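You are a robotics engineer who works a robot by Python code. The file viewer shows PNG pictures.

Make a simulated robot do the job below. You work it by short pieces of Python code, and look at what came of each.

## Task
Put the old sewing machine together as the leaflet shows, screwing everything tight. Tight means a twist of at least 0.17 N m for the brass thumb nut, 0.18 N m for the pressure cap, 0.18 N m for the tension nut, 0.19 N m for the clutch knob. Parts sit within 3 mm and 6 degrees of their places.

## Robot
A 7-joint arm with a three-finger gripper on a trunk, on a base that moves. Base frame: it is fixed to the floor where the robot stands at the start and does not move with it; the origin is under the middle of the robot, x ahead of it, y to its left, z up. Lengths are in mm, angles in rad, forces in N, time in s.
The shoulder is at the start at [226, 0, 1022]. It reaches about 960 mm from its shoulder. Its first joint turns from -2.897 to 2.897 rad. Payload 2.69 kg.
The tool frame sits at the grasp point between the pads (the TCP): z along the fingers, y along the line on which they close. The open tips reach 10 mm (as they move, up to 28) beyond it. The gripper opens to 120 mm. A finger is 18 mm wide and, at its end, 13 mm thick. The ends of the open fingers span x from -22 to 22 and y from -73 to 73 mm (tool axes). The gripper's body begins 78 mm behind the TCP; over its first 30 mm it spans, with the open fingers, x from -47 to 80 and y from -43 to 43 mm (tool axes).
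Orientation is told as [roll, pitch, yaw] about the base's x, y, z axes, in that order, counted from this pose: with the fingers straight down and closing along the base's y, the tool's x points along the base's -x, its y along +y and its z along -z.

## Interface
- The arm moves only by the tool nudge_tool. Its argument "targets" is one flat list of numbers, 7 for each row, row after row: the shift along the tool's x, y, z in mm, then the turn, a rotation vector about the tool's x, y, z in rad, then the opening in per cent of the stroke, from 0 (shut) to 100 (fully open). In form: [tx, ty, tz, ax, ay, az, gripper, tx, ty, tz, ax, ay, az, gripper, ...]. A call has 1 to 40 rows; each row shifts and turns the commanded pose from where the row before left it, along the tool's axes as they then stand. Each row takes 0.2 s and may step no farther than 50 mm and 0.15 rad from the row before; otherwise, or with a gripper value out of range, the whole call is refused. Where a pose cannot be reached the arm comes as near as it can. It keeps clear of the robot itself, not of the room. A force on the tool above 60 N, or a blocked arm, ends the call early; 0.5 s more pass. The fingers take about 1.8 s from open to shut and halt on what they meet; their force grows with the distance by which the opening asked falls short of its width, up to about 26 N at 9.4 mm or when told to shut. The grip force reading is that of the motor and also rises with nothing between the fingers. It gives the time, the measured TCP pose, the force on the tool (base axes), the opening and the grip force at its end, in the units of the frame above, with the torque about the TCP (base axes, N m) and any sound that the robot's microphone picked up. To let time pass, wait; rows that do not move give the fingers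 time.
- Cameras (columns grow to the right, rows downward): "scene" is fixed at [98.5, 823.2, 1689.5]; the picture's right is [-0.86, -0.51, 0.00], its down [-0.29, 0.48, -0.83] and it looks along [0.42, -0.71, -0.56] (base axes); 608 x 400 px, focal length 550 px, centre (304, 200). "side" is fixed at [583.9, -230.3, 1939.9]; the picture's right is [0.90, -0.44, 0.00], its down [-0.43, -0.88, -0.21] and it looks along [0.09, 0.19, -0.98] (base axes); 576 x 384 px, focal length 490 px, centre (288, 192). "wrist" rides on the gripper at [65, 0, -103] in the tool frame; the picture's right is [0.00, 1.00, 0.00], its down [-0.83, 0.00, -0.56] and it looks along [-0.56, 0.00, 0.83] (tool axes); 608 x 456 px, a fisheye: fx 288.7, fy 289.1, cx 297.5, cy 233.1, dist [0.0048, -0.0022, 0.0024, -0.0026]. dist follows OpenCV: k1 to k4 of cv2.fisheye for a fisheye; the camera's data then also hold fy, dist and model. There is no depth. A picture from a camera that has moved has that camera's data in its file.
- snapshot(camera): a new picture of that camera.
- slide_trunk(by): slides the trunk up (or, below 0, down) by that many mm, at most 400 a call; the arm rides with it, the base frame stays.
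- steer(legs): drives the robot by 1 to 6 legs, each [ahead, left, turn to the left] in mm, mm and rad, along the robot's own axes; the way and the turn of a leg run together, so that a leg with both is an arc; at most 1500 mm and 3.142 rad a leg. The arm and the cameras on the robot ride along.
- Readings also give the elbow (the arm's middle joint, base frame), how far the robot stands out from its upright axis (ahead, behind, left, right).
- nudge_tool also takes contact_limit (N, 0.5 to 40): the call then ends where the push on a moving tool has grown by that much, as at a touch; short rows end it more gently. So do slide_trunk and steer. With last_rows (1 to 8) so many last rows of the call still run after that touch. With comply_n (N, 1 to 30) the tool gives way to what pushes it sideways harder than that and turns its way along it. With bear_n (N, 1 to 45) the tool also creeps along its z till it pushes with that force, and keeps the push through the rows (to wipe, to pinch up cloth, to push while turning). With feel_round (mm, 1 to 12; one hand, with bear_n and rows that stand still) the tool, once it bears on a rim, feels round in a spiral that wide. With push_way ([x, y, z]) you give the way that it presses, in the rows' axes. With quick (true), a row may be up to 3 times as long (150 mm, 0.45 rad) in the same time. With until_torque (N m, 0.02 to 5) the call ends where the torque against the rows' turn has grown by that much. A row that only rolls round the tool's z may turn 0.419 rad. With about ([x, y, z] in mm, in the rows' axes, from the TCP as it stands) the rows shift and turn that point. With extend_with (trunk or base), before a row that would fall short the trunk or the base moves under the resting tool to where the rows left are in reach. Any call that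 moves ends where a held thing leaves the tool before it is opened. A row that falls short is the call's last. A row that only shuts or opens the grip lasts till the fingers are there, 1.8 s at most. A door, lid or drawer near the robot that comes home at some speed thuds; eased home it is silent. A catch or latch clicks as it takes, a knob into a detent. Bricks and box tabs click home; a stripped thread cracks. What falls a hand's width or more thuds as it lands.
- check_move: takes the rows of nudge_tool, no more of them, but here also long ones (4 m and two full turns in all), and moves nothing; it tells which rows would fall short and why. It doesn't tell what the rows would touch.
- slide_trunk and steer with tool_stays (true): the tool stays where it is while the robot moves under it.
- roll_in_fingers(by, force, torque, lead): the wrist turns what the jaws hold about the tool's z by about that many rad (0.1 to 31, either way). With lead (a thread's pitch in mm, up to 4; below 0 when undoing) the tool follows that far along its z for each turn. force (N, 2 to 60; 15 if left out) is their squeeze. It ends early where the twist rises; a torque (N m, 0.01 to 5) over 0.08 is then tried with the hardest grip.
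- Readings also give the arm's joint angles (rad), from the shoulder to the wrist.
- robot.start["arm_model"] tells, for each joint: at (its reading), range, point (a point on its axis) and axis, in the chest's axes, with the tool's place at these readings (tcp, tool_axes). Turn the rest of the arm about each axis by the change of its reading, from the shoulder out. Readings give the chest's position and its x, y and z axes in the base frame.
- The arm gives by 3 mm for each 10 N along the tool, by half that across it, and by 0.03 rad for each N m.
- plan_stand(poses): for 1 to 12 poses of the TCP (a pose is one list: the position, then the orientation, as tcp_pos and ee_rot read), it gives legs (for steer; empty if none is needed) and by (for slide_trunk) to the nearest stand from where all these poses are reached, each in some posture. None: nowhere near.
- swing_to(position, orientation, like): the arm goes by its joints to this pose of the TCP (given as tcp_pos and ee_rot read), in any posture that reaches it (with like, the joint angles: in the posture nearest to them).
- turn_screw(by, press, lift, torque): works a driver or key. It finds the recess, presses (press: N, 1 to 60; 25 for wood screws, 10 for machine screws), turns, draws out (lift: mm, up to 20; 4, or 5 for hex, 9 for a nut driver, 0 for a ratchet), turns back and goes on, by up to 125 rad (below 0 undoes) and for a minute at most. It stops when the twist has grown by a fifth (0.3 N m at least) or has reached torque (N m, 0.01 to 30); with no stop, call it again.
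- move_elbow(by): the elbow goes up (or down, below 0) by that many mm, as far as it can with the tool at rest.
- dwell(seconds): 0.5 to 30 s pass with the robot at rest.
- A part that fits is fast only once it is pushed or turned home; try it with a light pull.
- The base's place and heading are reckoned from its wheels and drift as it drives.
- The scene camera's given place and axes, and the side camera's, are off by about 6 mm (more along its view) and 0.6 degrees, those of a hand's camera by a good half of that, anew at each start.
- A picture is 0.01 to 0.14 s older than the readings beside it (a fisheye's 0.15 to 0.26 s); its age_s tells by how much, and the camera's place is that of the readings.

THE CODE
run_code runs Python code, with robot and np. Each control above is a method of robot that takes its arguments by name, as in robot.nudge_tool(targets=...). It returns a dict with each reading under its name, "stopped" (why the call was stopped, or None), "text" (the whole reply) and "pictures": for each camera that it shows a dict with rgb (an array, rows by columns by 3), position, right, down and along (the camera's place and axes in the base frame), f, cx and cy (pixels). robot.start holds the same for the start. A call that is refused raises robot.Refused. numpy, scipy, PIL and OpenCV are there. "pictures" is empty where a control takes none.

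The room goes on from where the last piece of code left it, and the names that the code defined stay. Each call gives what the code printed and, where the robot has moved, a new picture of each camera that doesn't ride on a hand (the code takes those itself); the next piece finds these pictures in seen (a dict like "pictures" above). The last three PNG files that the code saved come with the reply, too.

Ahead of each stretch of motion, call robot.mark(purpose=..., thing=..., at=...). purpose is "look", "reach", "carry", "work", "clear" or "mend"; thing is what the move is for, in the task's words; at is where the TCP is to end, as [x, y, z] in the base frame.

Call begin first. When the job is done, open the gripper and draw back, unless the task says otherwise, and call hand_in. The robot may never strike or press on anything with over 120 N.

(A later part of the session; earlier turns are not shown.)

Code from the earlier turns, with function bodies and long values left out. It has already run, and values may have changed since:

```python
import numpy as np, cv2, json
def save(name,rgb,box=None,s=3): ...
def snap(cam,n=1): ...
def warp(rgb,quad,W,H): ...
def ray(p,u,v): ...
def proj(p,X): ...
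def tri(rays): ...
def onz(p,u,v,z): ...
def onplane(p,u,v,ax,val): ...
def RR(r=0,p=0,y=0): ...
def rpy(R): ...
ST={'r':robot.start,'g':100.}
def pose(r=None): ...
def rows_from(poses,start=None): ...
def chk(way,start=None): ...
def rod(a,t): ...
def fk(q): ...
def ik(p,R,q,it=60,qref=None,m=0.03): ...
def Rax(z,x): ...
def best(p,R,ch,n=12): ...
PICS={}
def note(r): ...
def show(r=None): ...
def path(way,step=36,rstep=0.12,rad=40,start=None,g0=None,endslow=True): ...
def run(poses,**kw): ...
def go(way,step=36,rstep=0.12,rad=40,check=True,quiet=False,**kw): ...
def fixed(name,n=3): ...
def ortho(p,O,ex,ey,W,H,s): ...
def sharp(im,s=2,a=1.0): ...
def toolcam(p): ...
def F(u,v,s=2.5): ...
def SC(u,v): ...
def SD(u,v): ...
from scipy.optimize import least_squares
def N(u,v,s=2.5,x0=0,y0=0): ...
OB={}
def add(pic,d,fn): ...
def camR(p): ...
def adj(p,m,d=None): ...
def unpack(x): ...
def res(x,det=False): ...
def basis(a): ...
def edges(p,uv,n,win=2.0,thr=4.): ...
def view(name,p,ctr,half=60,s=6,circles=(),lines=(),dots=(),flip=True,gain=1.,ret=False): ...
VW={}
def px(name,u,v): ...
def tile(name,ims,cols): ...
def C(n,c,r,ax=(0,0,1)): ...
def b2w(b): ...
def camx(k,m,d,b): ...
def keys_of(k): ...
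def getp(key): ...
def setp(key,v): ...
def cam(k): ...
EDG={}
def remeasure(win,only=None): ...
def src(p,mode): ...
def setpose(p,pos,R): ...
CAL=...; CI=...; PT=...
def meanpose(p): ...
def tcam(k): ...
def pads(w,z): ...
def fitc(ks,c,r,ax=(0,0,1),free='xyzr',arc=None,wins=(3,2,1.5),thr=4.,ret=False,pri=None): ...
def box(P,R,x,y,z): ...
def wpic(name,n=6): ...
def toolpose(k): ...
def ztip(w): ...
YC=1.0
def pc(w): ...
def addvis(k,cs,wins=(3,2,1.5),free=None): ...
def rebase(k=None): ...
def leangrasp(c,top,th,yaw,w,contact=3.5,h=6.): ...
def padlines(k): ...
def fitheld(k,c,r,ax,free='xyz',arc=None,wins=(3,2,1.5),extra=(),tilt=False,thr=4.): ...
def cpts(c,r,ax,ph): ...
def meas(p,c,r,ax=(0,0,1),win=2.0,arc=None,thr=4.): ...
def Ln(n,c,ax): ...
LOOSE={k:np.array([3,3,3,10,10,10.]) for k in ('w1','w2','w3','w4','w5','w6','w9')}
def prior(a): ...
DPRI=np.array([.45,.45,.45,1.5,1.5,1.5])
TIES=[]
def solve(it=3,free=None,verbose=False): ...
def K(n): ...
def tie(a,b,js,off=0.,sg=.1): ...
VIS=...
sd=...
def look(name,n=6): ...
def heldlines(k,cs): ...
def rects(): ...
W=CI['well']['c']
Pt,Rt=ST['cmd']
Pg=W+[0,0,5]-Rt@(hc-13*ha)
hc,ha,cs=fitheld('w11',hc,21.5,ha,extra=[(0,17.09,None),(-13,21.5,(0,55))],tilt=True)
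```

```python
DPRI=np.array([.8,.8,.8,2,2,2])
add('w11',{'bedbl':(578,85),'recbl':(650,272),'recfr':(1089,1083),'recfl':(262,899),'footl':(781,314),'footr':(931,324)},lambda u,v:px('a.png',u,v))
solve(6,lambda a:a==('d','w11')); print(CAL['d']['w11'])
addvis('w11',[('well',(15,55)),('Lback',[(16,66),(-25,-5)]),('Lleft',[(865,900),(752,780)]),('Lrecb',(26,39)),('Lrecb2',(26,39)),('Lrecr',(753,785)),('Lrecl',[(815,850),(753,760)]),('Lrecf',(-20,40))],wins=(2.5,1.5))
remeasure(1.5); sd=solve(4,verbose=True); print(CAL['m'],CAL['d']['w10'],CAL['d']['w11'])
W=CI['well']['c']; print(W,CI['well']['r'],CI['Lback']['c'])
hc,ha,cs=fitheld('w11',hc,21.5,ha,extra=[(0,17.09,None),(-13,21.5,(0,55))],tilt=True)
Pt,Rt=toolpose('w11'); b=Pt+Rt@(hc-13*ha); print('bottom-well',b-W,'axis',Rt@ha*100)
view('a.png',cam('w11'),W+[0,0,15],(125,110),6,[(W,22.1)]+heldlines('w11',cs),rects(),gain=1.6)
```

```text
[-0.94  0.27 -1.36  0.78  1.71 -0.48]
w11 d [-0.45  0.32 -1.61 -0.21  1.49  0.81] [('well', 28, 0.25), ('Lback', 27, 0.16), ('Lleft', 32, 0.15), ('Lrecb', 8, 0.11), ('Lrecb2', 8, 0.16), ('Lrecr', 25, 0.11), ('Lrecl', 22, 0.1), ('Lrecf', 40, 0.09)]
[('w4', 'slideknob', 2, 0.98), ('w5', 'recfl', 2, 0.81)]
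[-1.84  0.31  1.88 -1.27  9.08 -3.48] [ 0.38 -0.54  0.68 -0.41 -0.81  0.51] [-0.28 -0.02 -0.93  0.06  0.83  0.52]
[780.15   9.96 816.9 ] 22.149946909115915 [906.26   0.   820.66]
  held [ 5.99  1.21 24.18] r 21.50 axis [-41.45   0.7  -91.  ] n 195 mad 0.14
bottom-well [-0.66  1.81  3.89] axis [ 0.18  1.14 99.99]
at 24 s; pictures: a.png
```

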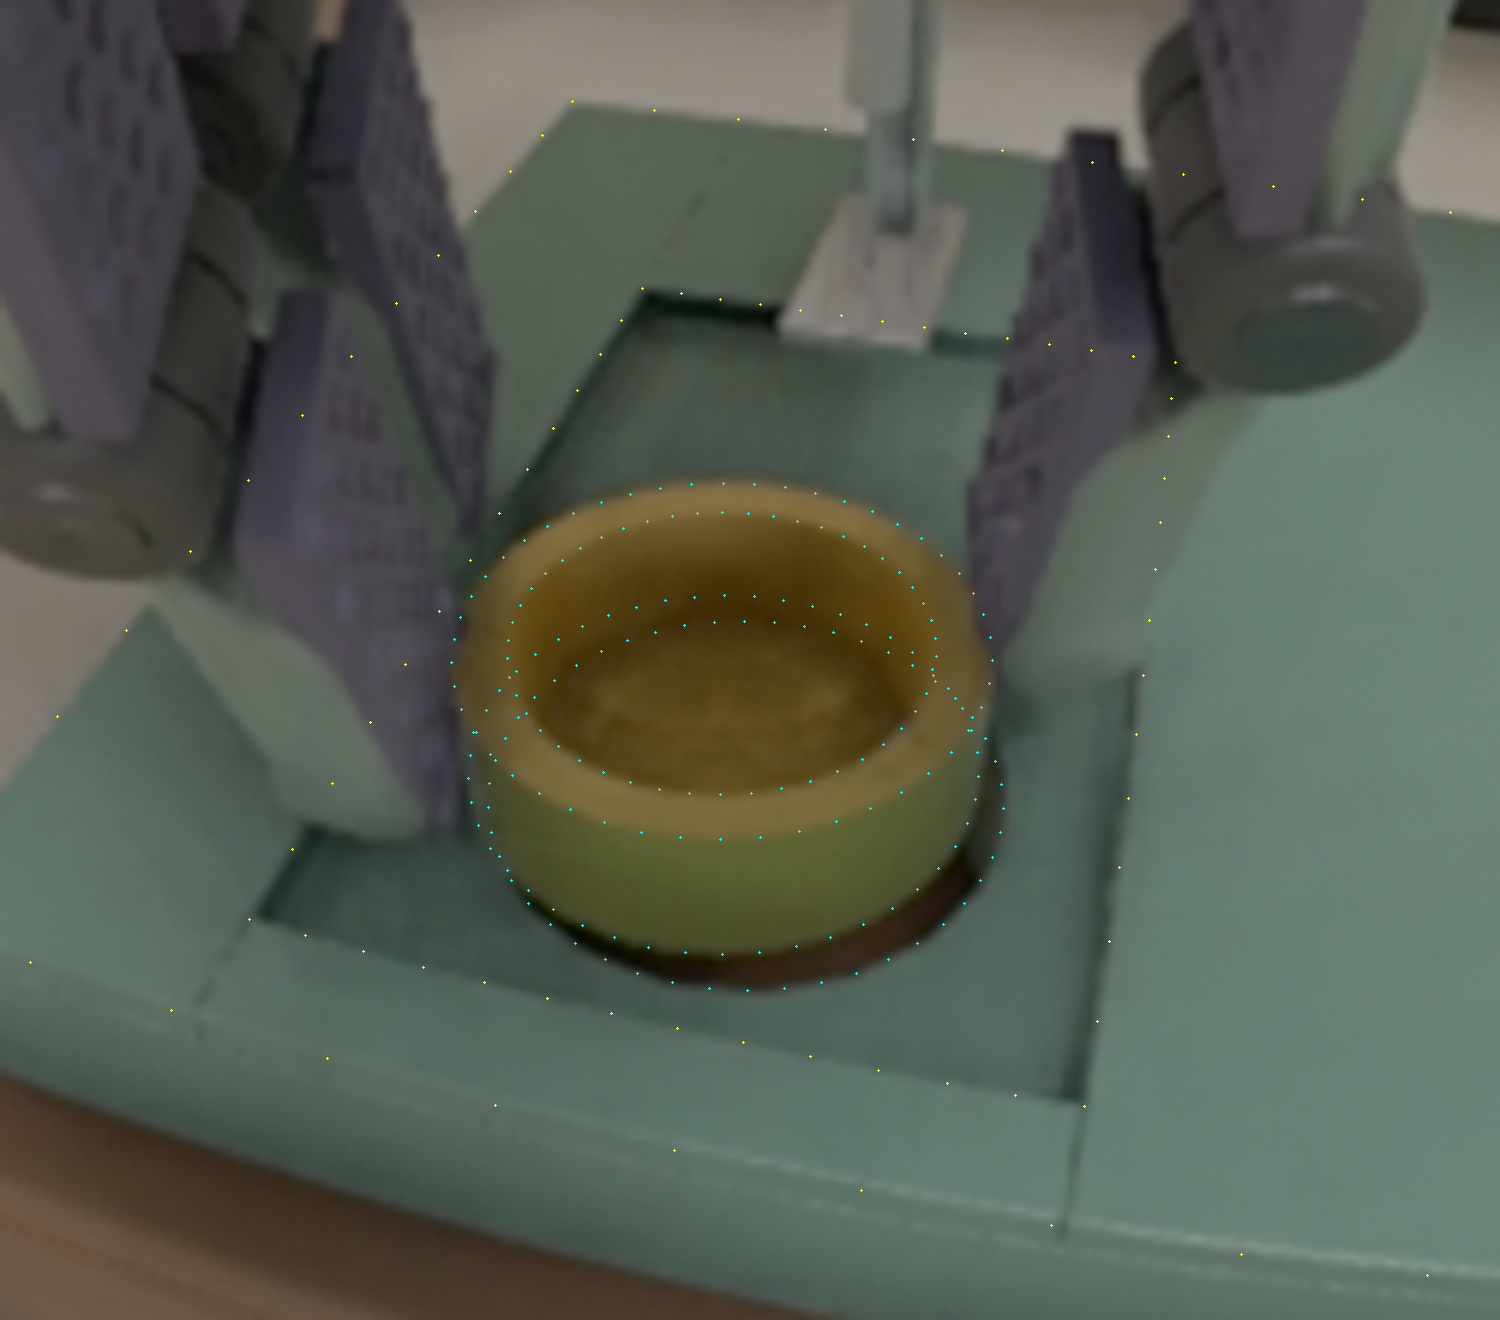

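```python
def shift(deltas,g=None,**kw):
    """small moves in base axes from the commanded pose; deltas are summed up"""
    P,R=ST['cmd']; ps=[]
    for d in deltas: P=P+np.array(d[:3],float); ps.append((P,R,(d[3] if len(d)>3 else ST['g'] if g is None else g)))
    r=run(ps,**kw); show(r); return r
rebase('w11'); print(pose()[0])
shift([(.66,-1.8,-1),(0,0,-1)]+[(0,0,-1.2)]*8,contact_limit=3)
look('w12'); print(ST['r']['text'].split('mean force')[1][:30],pose()[0])
hc2,ha2,cs2=fitheld('w12',hc,21.5,ha,extra=[(0,17.09,None)],tilt=True,wins=(4,3,2))
view('a.png',cam('w12'),W+[0,0,15],(125,110),6,[(W,22.1)]+heldlines('w12',cs2),rects(),gain=1.6)
```

```text
[776.2   9.1 859.6]
t 25.2 tcp [774.9, 8.5, 857.2] rot [-0.004, -0.423, 0.251] F [0.2, -0.1, -0.7] T [0.0, -0.01, -0.02] w 33.1 gf 0.1 stop stopped in row 4: the held thing left the tool; the commanded pose is now the measured one
   q [-0.955, 1.738, 1.555, 1.96, 1.817, 1.393, 1.843] elb [459.3, 268.1, 1081.5] chest [125.9, -0.4, 1022.6]
    ["joints allow a turn about the tool's z of: [1.222, -5.061]", 'stopped in row 4: the held thing left the tool; the commanded pose is now the measured one']
: [0.11, -0.2, 0.2]
torque: [- [775.    8.5 857.3]
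  held [ 5.67  1.68 25.49] r 21.50 axis [-41.47   9.32 -90.52] n 50 mad 0.51
at 26 s; pictures: scene, side, a.png
```

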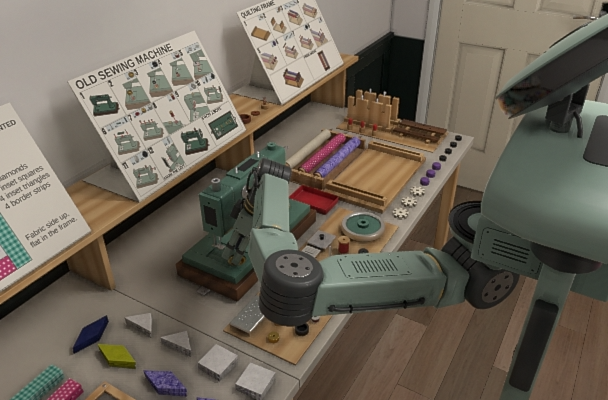

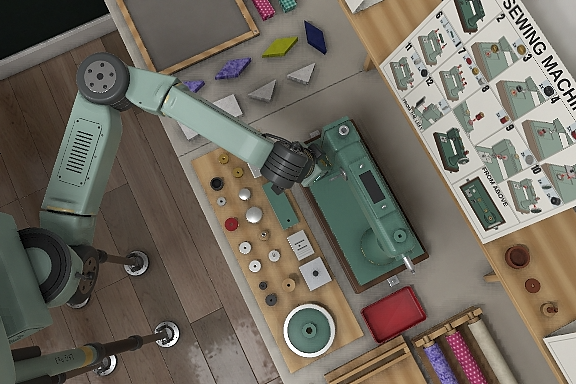

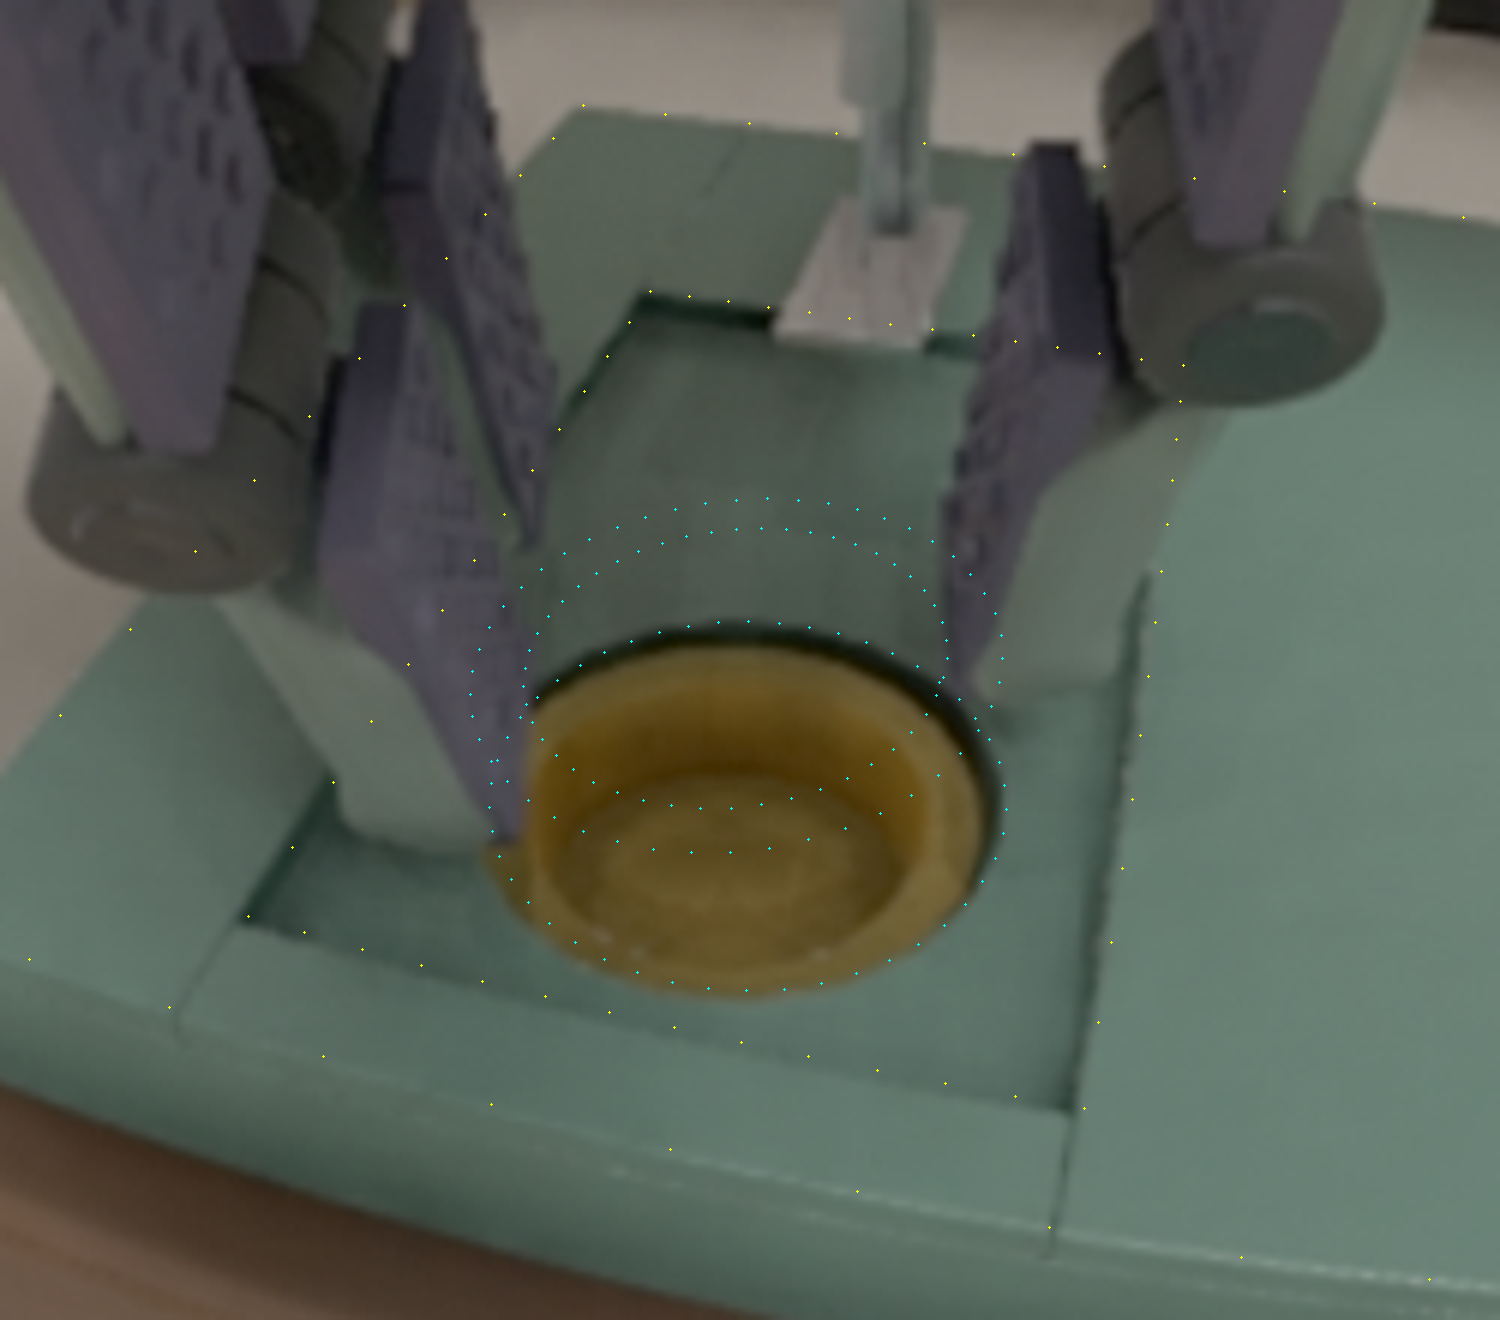

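```python
addvis('w12',[('well',[(25,60),(170,55)]),('Lback',[(16,66)]),('Lleft',[(865,900),(752,775)]),('Lrecb',(26,39)),('Lrecb2',(26,39)),('Lrecr',(753,795)),('Lrecl',[(828,850),(753,765)]),('Lrecf',(-20,40))],wins=(4,2.5,1.5))
remeasure(1.5); sd=solve(3,verbose=True); W=CI['well']['c']; print(CAL['m'],W,CI['well']['r'],CAL['d']['w11'],CAL['d']['w12'])
print(toolpose('w12')[0]-toolpose('w11')[0])
c,a,cs3=fitheld(cam('w12'),W+[0,0,-2.5],17.09,(0,0,1),arc=(40,120),extra=[(0,21.5,(150,60))],tilt=True,wins=(4,3,2))
print(c-W)
c2,_=fitc('w12',c+[0,0,-10],17.09,free='z',arc=(180,50),wins=(4,3,2))
view('a.png',cam('w12'),W,(70,60),10,[(W,22.1)]+cs3+[(c2,17.09)],gain=1.6)
```

```text
w12 d [ 1.29 -0.44 -0.59 -0.74 -0.26 -1.13] [('well', 58, 0.35), ('Lback', 24, 0.14), ('Lleft', 28, 0.06), ('Lrecb', 8, 0.16), ('Lrecb2', 8, 0.15), ('Lrecr', 32, 0.22), ('Lrecl', 19, 0.09), ('Lrecf', 40, 0.19)]
[('w4', 'slideknob', 2, 0.99), ('w5', 'recfl', 2, 0.81)]
[-1.78  0.23  2.05 -1.47  8.59 -3.46] [780.    10.06 816.96] 22.249315430352574 [-0.67  0.05 -0.78  0.42  0.76  0.66] [ 0.92 -0.33 -0.4  -0.73 -0.19 -0.88]
[ 1.42 -1.98 -1.72]
  held [781.45  11.07 812.53] r 17.09 axis [-3.06  0.42 99.95] n 83 mad 0.18
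[ 1.44  1.01 -4.43]
  circle [781.45  11.07 802.22] r 17.09 n 6 mad 0.20
at 26 s; pictures: a.png
```

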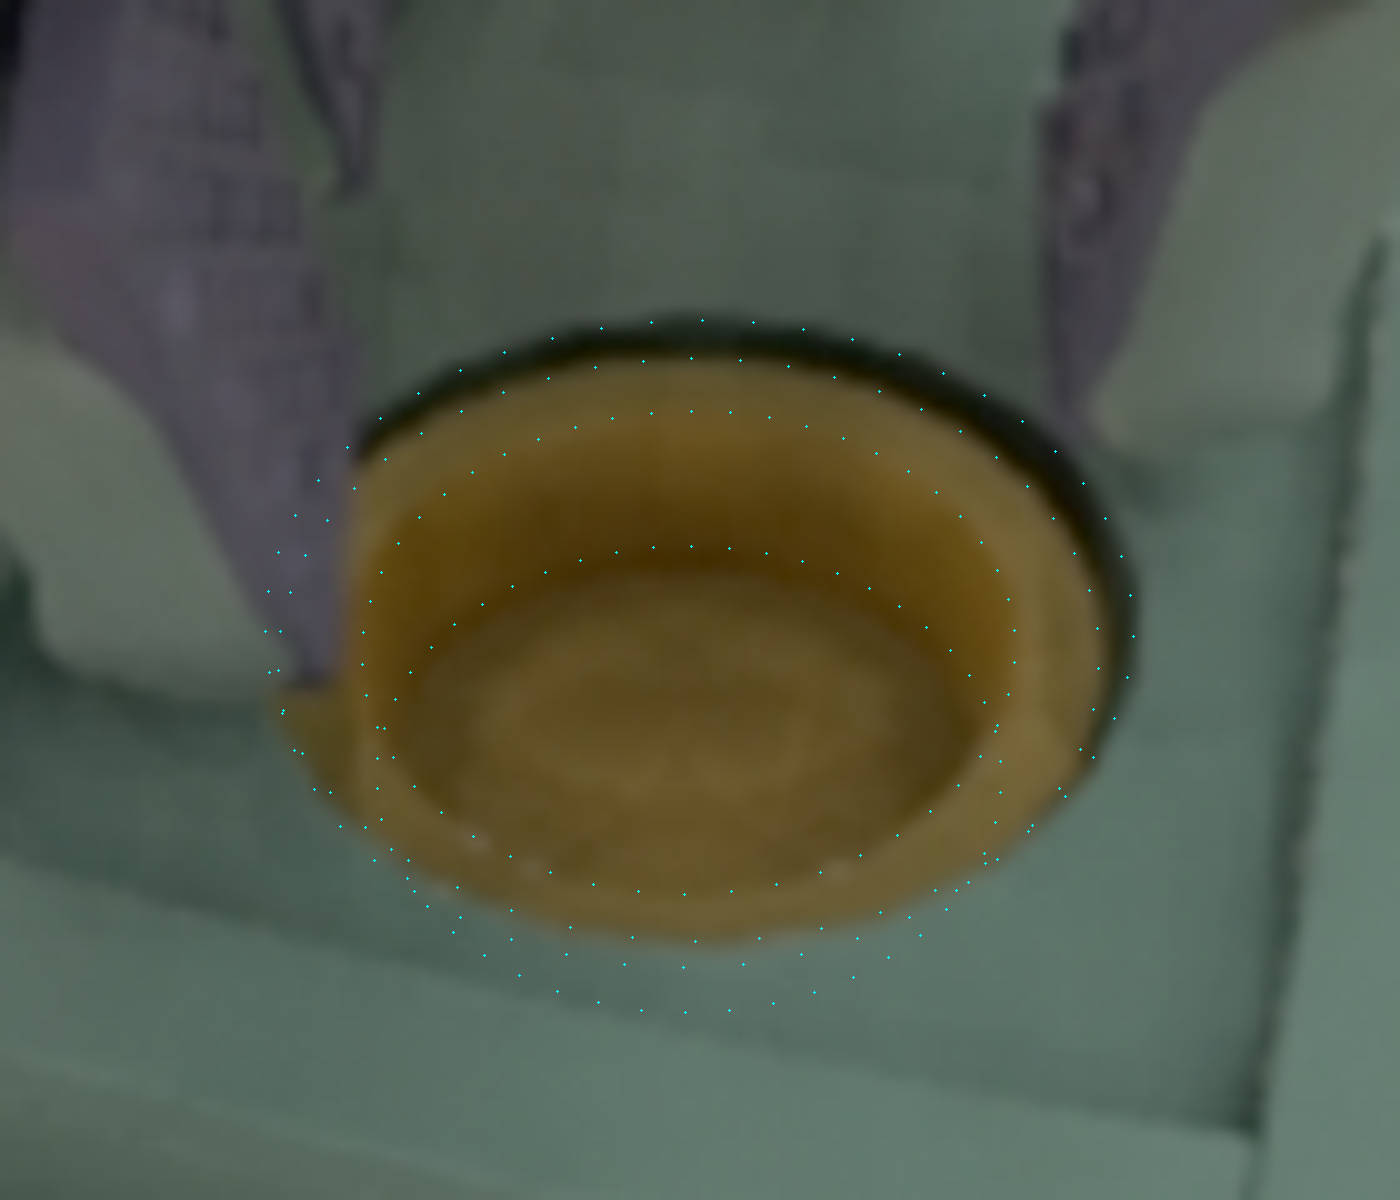

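```python
VIS[:]=[v for v in VIS]
cc=(CI['case_o']['c']+CI['case_i']['c'])/2; print(cc,CI['case_o']['r'],CI['case_i']['r'],CI['race_o']['c'])
P,R=leangrasp(cc,cc[2],0.36,1.5,32,contact=5.5,h=5.5)
robot.mark(purpose='reach',thing='bobbin case',at=list(P))
rebase('w12'); P0,R0_=ST['cmd']
go([(P0+[-25,0,35],R0_,pc(36)),(P+[15,0,70],RR(0,-0.36,1.35),pc(44)),(P+[0,0,16],R,pc(44))],rad=45)
look('w13')
view('a.png',cam('w13'),cc,(150,125),5,[(CI[n]['c'],CI[n]['r']) for n in ('case_o','case_i','nutA_o','nutB_o','bob_o')],padlines('w13'),gain=1.5)
```

```text
[547.23  89.57 779.38] 15.766772847852387 11.581834485740272 [534.14 151.91 779.75]
t 29.0 tcp [548.7, 86.0, 815.1] rot [0.001, -0.362, 1.501] F [-0.7, -1.1, 1.4] T [0.0, -0.02, -0.02] w 43.2 gf 0.1 stop None
   q [-1.223, 1.806, 1.606, 2.428, 1.597, 1.695, 0.449] elb [378.1, 316.2, 1102.3] chest [126.2, -0.8, 1020.0]
    ["joints allow a turn about the tool's z of: [2.443, -3.491]"]
   err [ 0.71 -0.08 -0.58] [2.06 0.79 1.35]
at 30 s; pictures: scene, side, a.png
```

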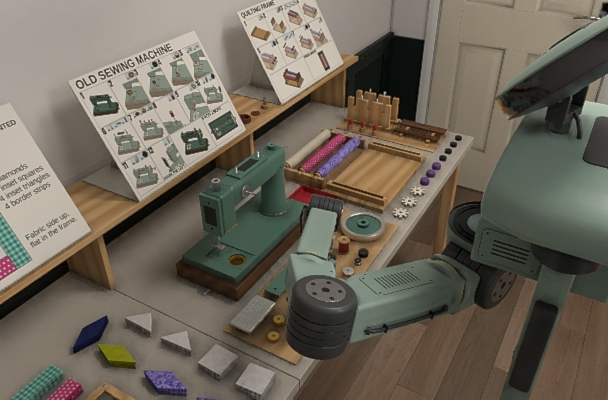

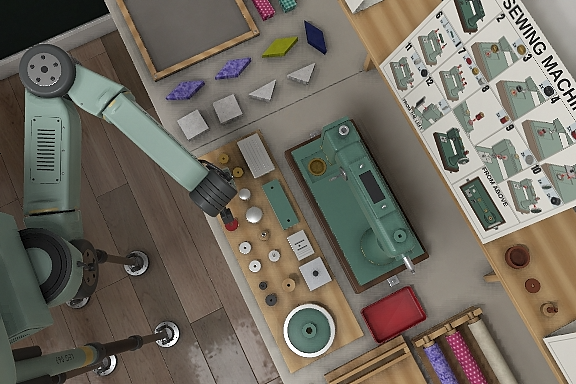

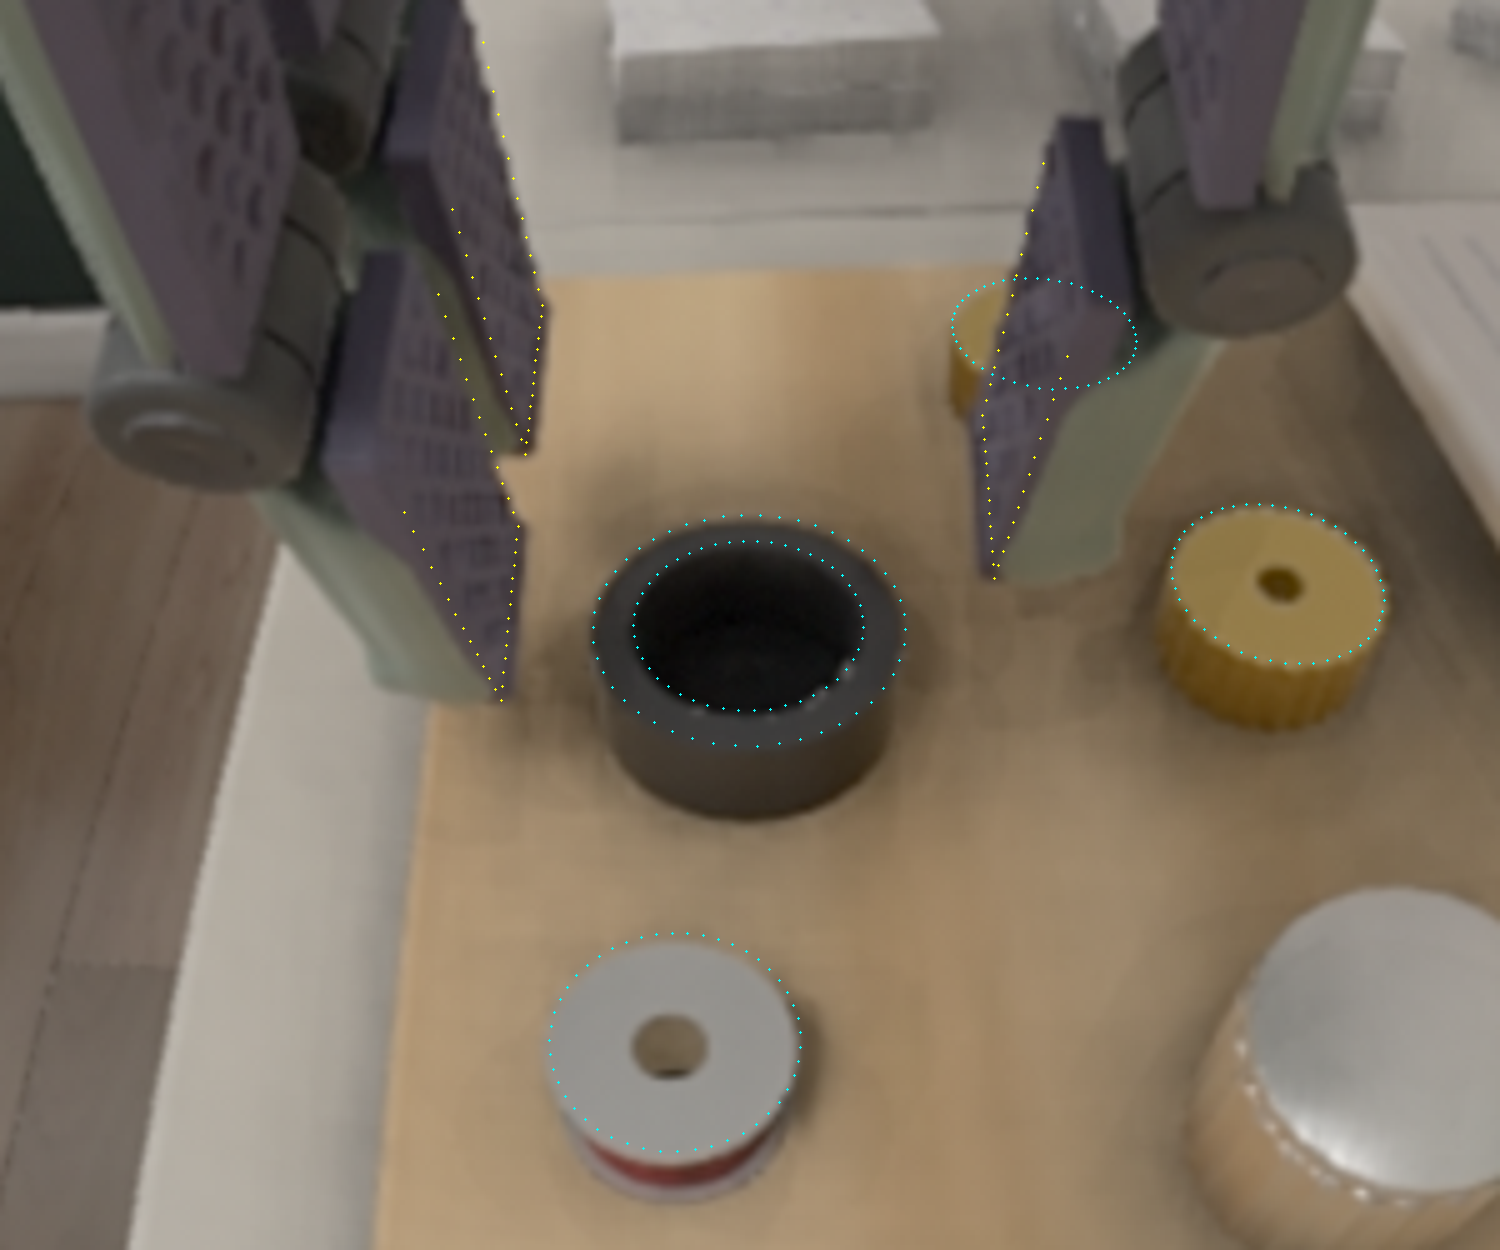

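```python
C('case_b',[*cc[:2],768],15.8); C('bob_b',[*CI['bob_o']['c'][:2],767],10.3); C('nutB_b',[*CI['nutB_o']['c'][:2],767],12.3); C('race_b',[*CI['race_o']['c'][:2],767],21.5)
for a,b in (('case_b','case_o'),('bob_b','bob_o'),('nutB_b','nutB_o'),('race_b','race_o')): tie(a,b,[0,1,3],0,.05)
addvis('w13',['bob_o','bob_h','nutB_o','nutB_h',('case_o',(180,80)),('case_i',(0,100))])
VIS+=[(k,'case_b',(0,50)) for k in ('w5','w6','w13')]+[('w13','bob_b',(0,45))]+[(k,'nutB_b',(0,45)) for k in ('w5','w6','w13')]+[(k,'race_b',(0,50)) for k in ('w5','w6','w7')]
VIS[:]=[(k,c,(0,100)) if c=='case_i' else (k,c,a) for k,c,a in VIS]
for win in (3,1.5): remeasure(win,lambda k,c:win<2 or c[-2:]=='_b'); sd=solve(4,verbose=win<2)
print(CAL['m'],sd['m'],CAL['d']['w13'])
for n in ('case_o','case_i','case_b','bob_o','bob_h','bob_b','nutB_o','nutB_b','race_o','race_b','well'): print(n,CI[n]['c'],round(CI[n]['r'],2))
view('a.png',cam('w13'),cc+[0,-15,0],(60,85),8,[(CI[n]['c'],CI[n]['r']) for n in ('case_o','case_i','case_b','bob_b','bob_o')],gain=2)
```

```text
w13 d [ 0.34  1.08 -0.41 -0.03  0.02  0.68] [('bob_o', 71, 0.21), ('bob_h', 20, 0.39), ('nutB_o', 56, 0.14), ('nutB_h', 12, 0.12), ('case_o', 37, 0.08), ('case_i', 34, 0.25)]
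[('w4', 'slideknob', 2, 1.02), ('w5', 'recfl', 2, 0.8)]
[-2.49  0.4   2.29 -1.34  9.15 -3.15] [0.69 1.49 1.2  1.34 1.49 1.33] [ 0.13  0.3  -0.2   0.04  0.4   0.72]
case_o [547.64  89.08 779.48] 15.75
case_i [547.64  89.22 779.63] 11.63
case_b [547.62  89.08 767.72] 15.76
bob_o [539.22  44.04 777.65] 10.25
bob_h [539.21  44.16 777.7 ] 3.03
bob_b [539.19  44.03 766.73] 10.26
nutB_o [606.02  92.36 776.87] 12.28
nutB_b [606.03  92.37 766.18] 12.25
race_o [534.53 151.36 779.93] 21.44
race_b [534.51 151.36 767.24] 21.44
well [780.4    9.49 817.01] 22.25
at 30 s; pictures: a.png
```

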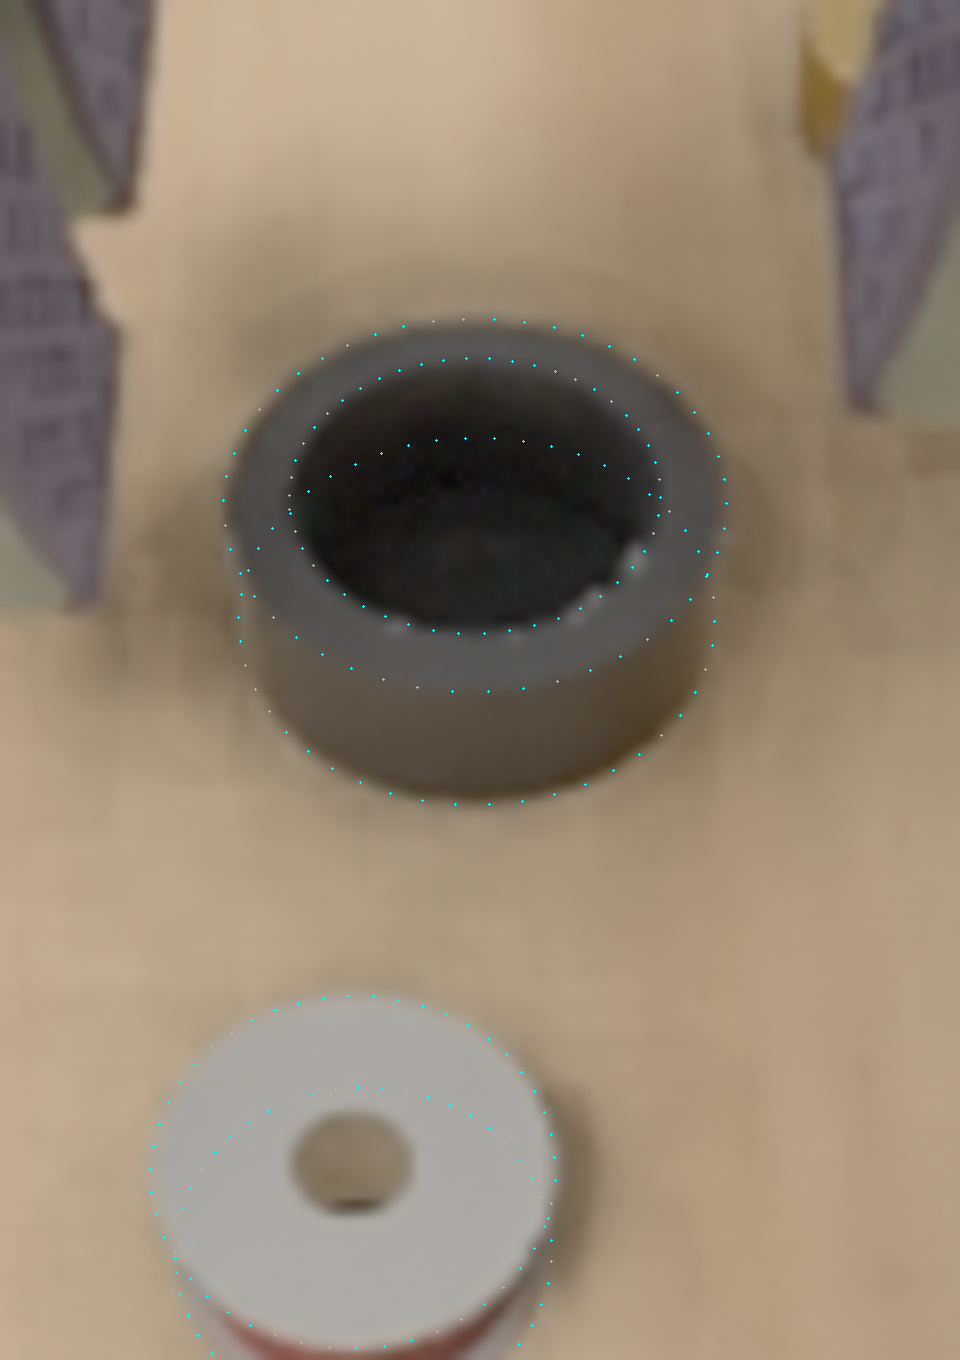

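```python
PADOBS=[]
for k,off,L,Rr in (('w4',640,[(373,148),(332,381),(313,500),(271,774)],[(905,314),(938,573)]),('w6',640,[(351,146),(316,378),(305,502),(272,772)],[(920,305),(941,570)]),('w1',720,[(488,182),(413,413),(382,534),(316,813)],[(979,343),(1042,607)])):
    w=PICS[k]['w']
    for x,uv in zip((-22,-4,4,22),L): PADOBS.append((x,1,w,px('t'+k+'L',*uv)))
    for x,uv in zip((-9,9),Rr): PADOBS.append((x,-1,w,px('t'+k+'R',uv[0]-off,uv[1])))
def fitpads():
    global XC,YC,ZT
    q=tcam('w1')
    def f(v): return np.concatenate([proj(q,[x+v[0],s*(w+v[3])/2+v[1],v[2]-(54-np.sqrt(54**2-(w/2-20)**2))])-uv for x,s,w,uv in PADOBS])
    s=least_squares(f,[0,1,25.5,3]); XC,YC,ZT=s.x[:3]; print('pads',s.x,'rms %.2f'%s.fun.std())
fitpads()
def ztip(w): return ZT-(54-np.sqrt(54**2-(w/2-20)**2))
def leangrasp(c,top,th,yaw,w,contact=3.5,h=6.):
    R=RR(0,-th,yaw); f=np.array([np.cos(yaw),np.sin(yaw),0]); T=np.array([c[0],c[1],top-contact+h*np.tan(th)])+h*f
    return T-R@np.array([XC,YC,ztip(w)]),R
def padlines(k):
    P,R=toolpose(k); w=PICS[k]['w']+3; return [[P+R@(np.array(a)+[XC,YC,0]) for a in L] for L in pads(w,ztip(w-3))]
def lowest(P,R,w): return (P+R@np.array([22+XC,YC+w/2,ztip(w)]))[2]
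cc=CI['case_o']['c']
P,R=leangrasp(cc,779.3,0.36,1.5,32,contact=5.5,h=5.5); print(P,lowest(P,R,43))
rebase('w13')
go([(P+[0,0,4],R,pc(42))],step=10,check=False)
r=shift([(0,0,-1.2)]*6,contact_limit=2.5)
look('w14'); print(ST['r']['text'].split('mean force')[1][:22])
addvis('w14',['bob_o','bob_h','nutB_o','nutB_h',('case_o',(180,60)),('case_i',(0,100)),('case_b',(0,50))],wins=(4,2.5,1.5))
Pt,Rt=toolpose('w14'); print(Pt-P,lowest(Pt,Rt,42),Rt.T@(cc-Pt))
view('a.png',cam('w14'),cc,(110,100),6,[(CI[n]['c'],CI[n]['r']) for n in ('case_o','case_i','nutB_o','bob_o')],padlines('w14'),gain=1.5)
```

```text
pads [-0.82  0.62 26.09  1.6 ] rms 0.35
[547.95  84.64 799.87] 768.0008420662689
t 30.4 tcp [547.9, 84.1, 805.7] rot [0.003, -0.362, 1.501] F [-0.1, 0.5, -0.5] T [0.02, 0.01, 0.01] w 43.2 gf 0.1 stop None
   q [-1.211, 1.784, 1.637, 2.433, 1.63, 1.695, 0.431] elb [381.1, 315.7, 1093.6] chest [126.2, -0.8, 1019.6]
    ["joints allow a turn about the tool's z of: [2.443, -3.491]"]
   err [-0.05 -0.54  1.83] [2.19 2.66 2.06]
t 31.9 tcp [546.1, 83.2, 800.3] rot [0.003, -0.36, 1.499] F [0.3, -0.3, 0.7] T [-0.05, 0.04, 0.03] w 43.2 gf 0.1 stop stopped in row 5: the force on the tool changed by as much as was asked; the commanded pose now lies on the row's line, as far along as the tool got
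   q [-1.211, 1.78, 1.649, 2.433, 1.642, 1.689, 0.429] elb [382.5, 318.7, 1090.9] chest [126.2, -0.8, 1019.6]
    ["joints allow a turn about the tool's z of: [2.443, -3.491]", "stopped in row 5: the force on the tool changed by as much as was asked; the commanded pose now lies on the row's line, as far along as the tool got"]
: [0.06, -0.09, 0.29]

w14 d [ 1.08  0.77 -1.22  0.55  2.07  0.06] [('bob_o', 78, 0.26), ('bob_h', 23, 0.1), ('nutB_o', 56, 0.17), ('nutB_h', 12, 0.09), ('case_o', 29, 0.08), ('case_i', 34, 0.23), ('case_b', 23, 0.11)]
[-0.77 -0.05 -0.87] 767.1746194307792 [ 2.66 -0.19 19.85]
at 32 s; pictures: scene, side, a.png
```

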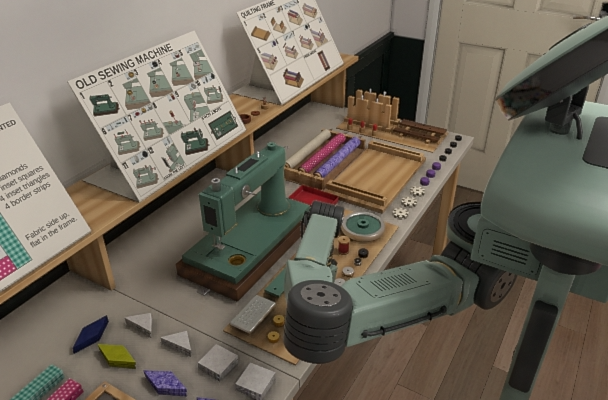

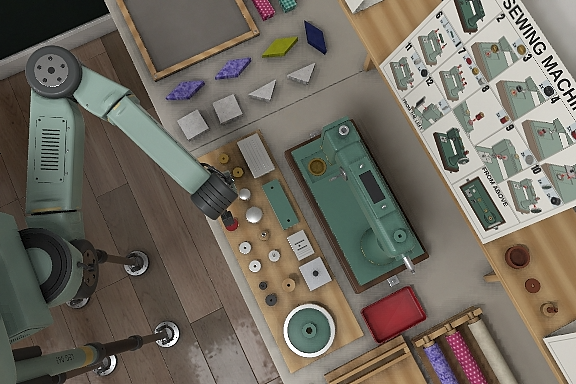

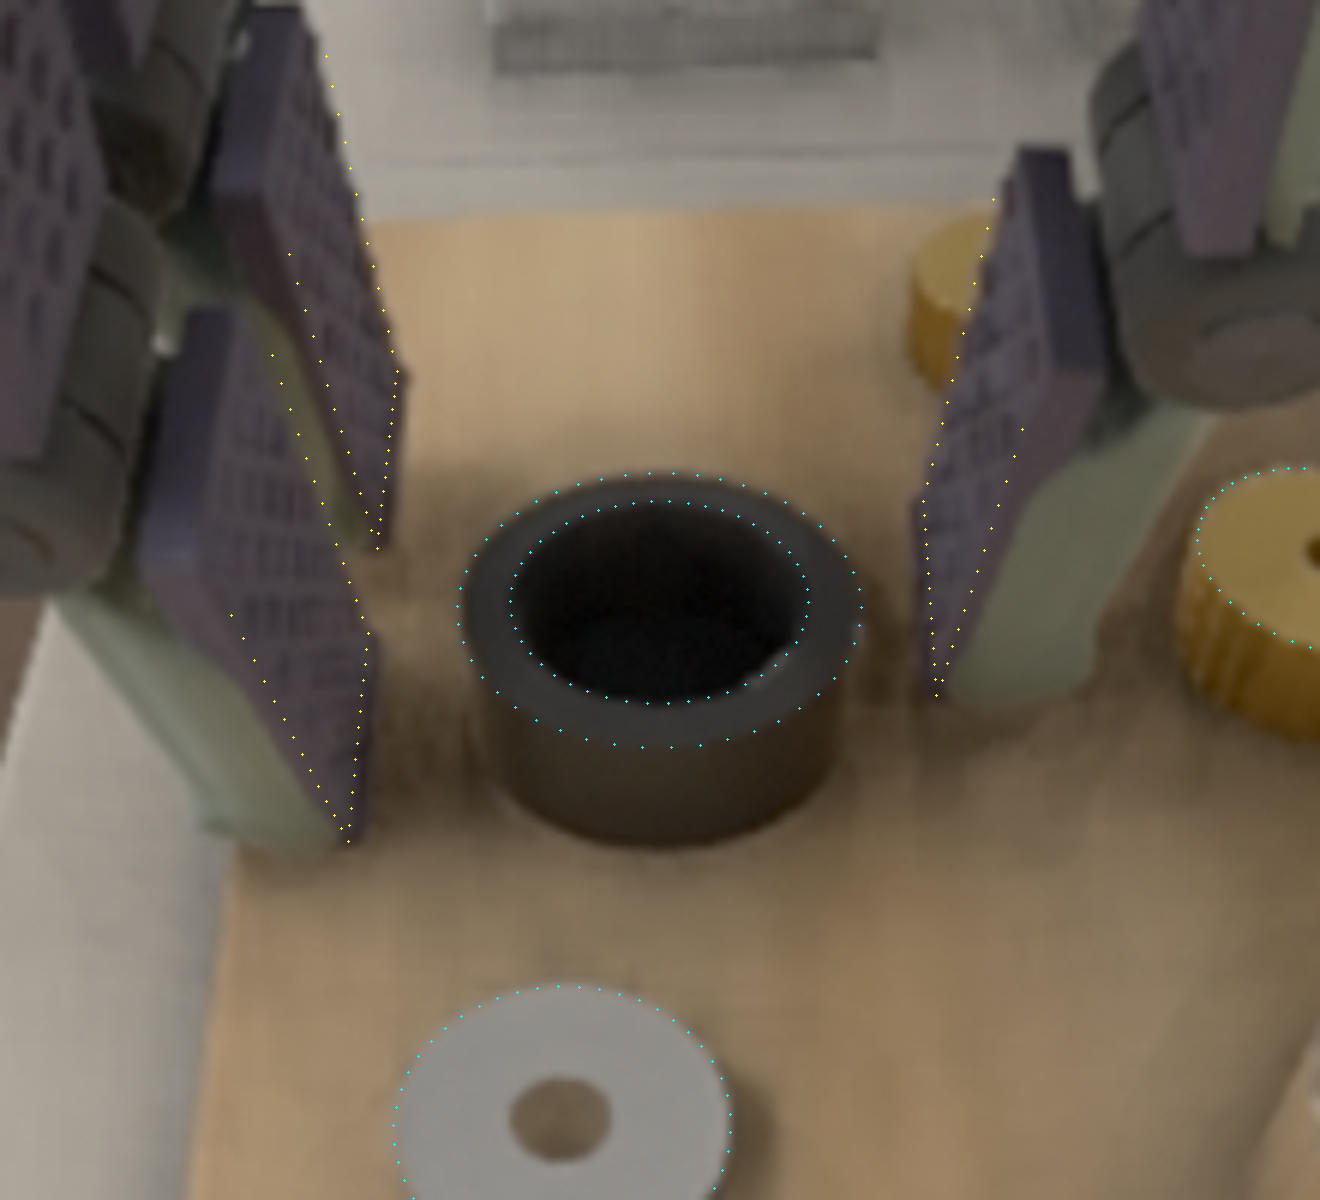

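```python
rebase('w14'); P0,R0_=ST['cmd']; G=pc(24.5)
r=run([(P0+[.7,0,.3],R0_,pc(38)),(P0+[.7,0,.3],R0_,G),(P0+[.7,0,.3],R0_,G)]); show(r)
look('w15')
hc,ha,cs=fitheld('w15',R0_.T@(cc-P0-[.7,0,.3]),15.75,R0_.T@[0,0,1.],arc=(180,70),extra=[(0,11.63,(0,100)),(-11.8,15.75,(0,55))],wins=(4,3,2))
view('a.png',cam('w15'),cc,(80,80),6,heldlines('w15',cs),padlines('w15'),gain=1.5)
W=CI['well']['c']; R=RR(0,-0.36,0.05); Pg=W+[0,0,9]-R@(hc-11.8*ha)
if 26<ST['r']['gripper_width']<32:
    robot.mark(purpose='carry',thing='bobbin case',at=list(Pg))
    P0,R0_=ST['cmd']
    go([(P0+[0,0,60],R0_,G),(Pg+[-60,5,28],RR(0,-0.36,0.2),G),(Pg+[-8,0,7],R,G),(Pg,R,G)],rad=45)
    look('w16'); print(toolpose('w16')[0]-Pg)
    hc,ha,cs=fitheld('w16',hc,15.75,ha,arc=(180,70),extra=[(0,11.63,(0,100)),(-11.8,15.75,(0,55))],wins=(4,3,2),tilt=True)
    view('b.png',cam('w16'),W+[0,0,15],(125,110),6,[(W,22.2)]+heldlines('w16',cs),rects(),gain=1.6)
```

```text
t 33.8 tcp [547.5, 82.5, 800.5] rot [0.003, -0.36, 1.499] F [-0.1, 0.3, 0.0] T [0.0, 0.03, -0.01] w 29.9 gf 14.0 stop None
   q [-1.211, 1.78, 1.649, 2.431, 1.642, 1.689, 0.431] elb [382.5, 318.7, 1090.9] chest [126.2, -0.8, 1019.6]
    ['mean force: [-0.27, -0.18, 0.63]', "joints allow a turn about the tool's z of: [2.443, -3.491]"]
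  held [ 3.09  0.64 20.04] r 15.75 axis [-35.28   0.29 -93.57] n 89 mad 0.13
t 37.8 tcp [776.3, 8.4, 858.0] rot [-0.005, -0.367, 0.054] F [0.4, 1.1, -1.0] T [-0.02, 0.02, 0.01] w 29.9 gf 13.7 stop None
   q [-0.983, 1.712, 1.513, 1.923, 1.728, 1.377, 2.114] elb [452.0, 277.3, 1068.6] chest [126.2, -0.4, 1019.5]
    ["joints allow a turn about the tool's z of: [0.873, -5.411]"]
   err [ 0.02 -0.28  0.35] [-4.3  -7.23  2.22]
[-0.57 -0.    1.  ]
  held [ 3.48  0.61 19.23] r 15.75 axis [-36.58   0.22 -93.07] n 88 mad 0.15
at 38 s; pictures: scene, side, a.png, b.png
```

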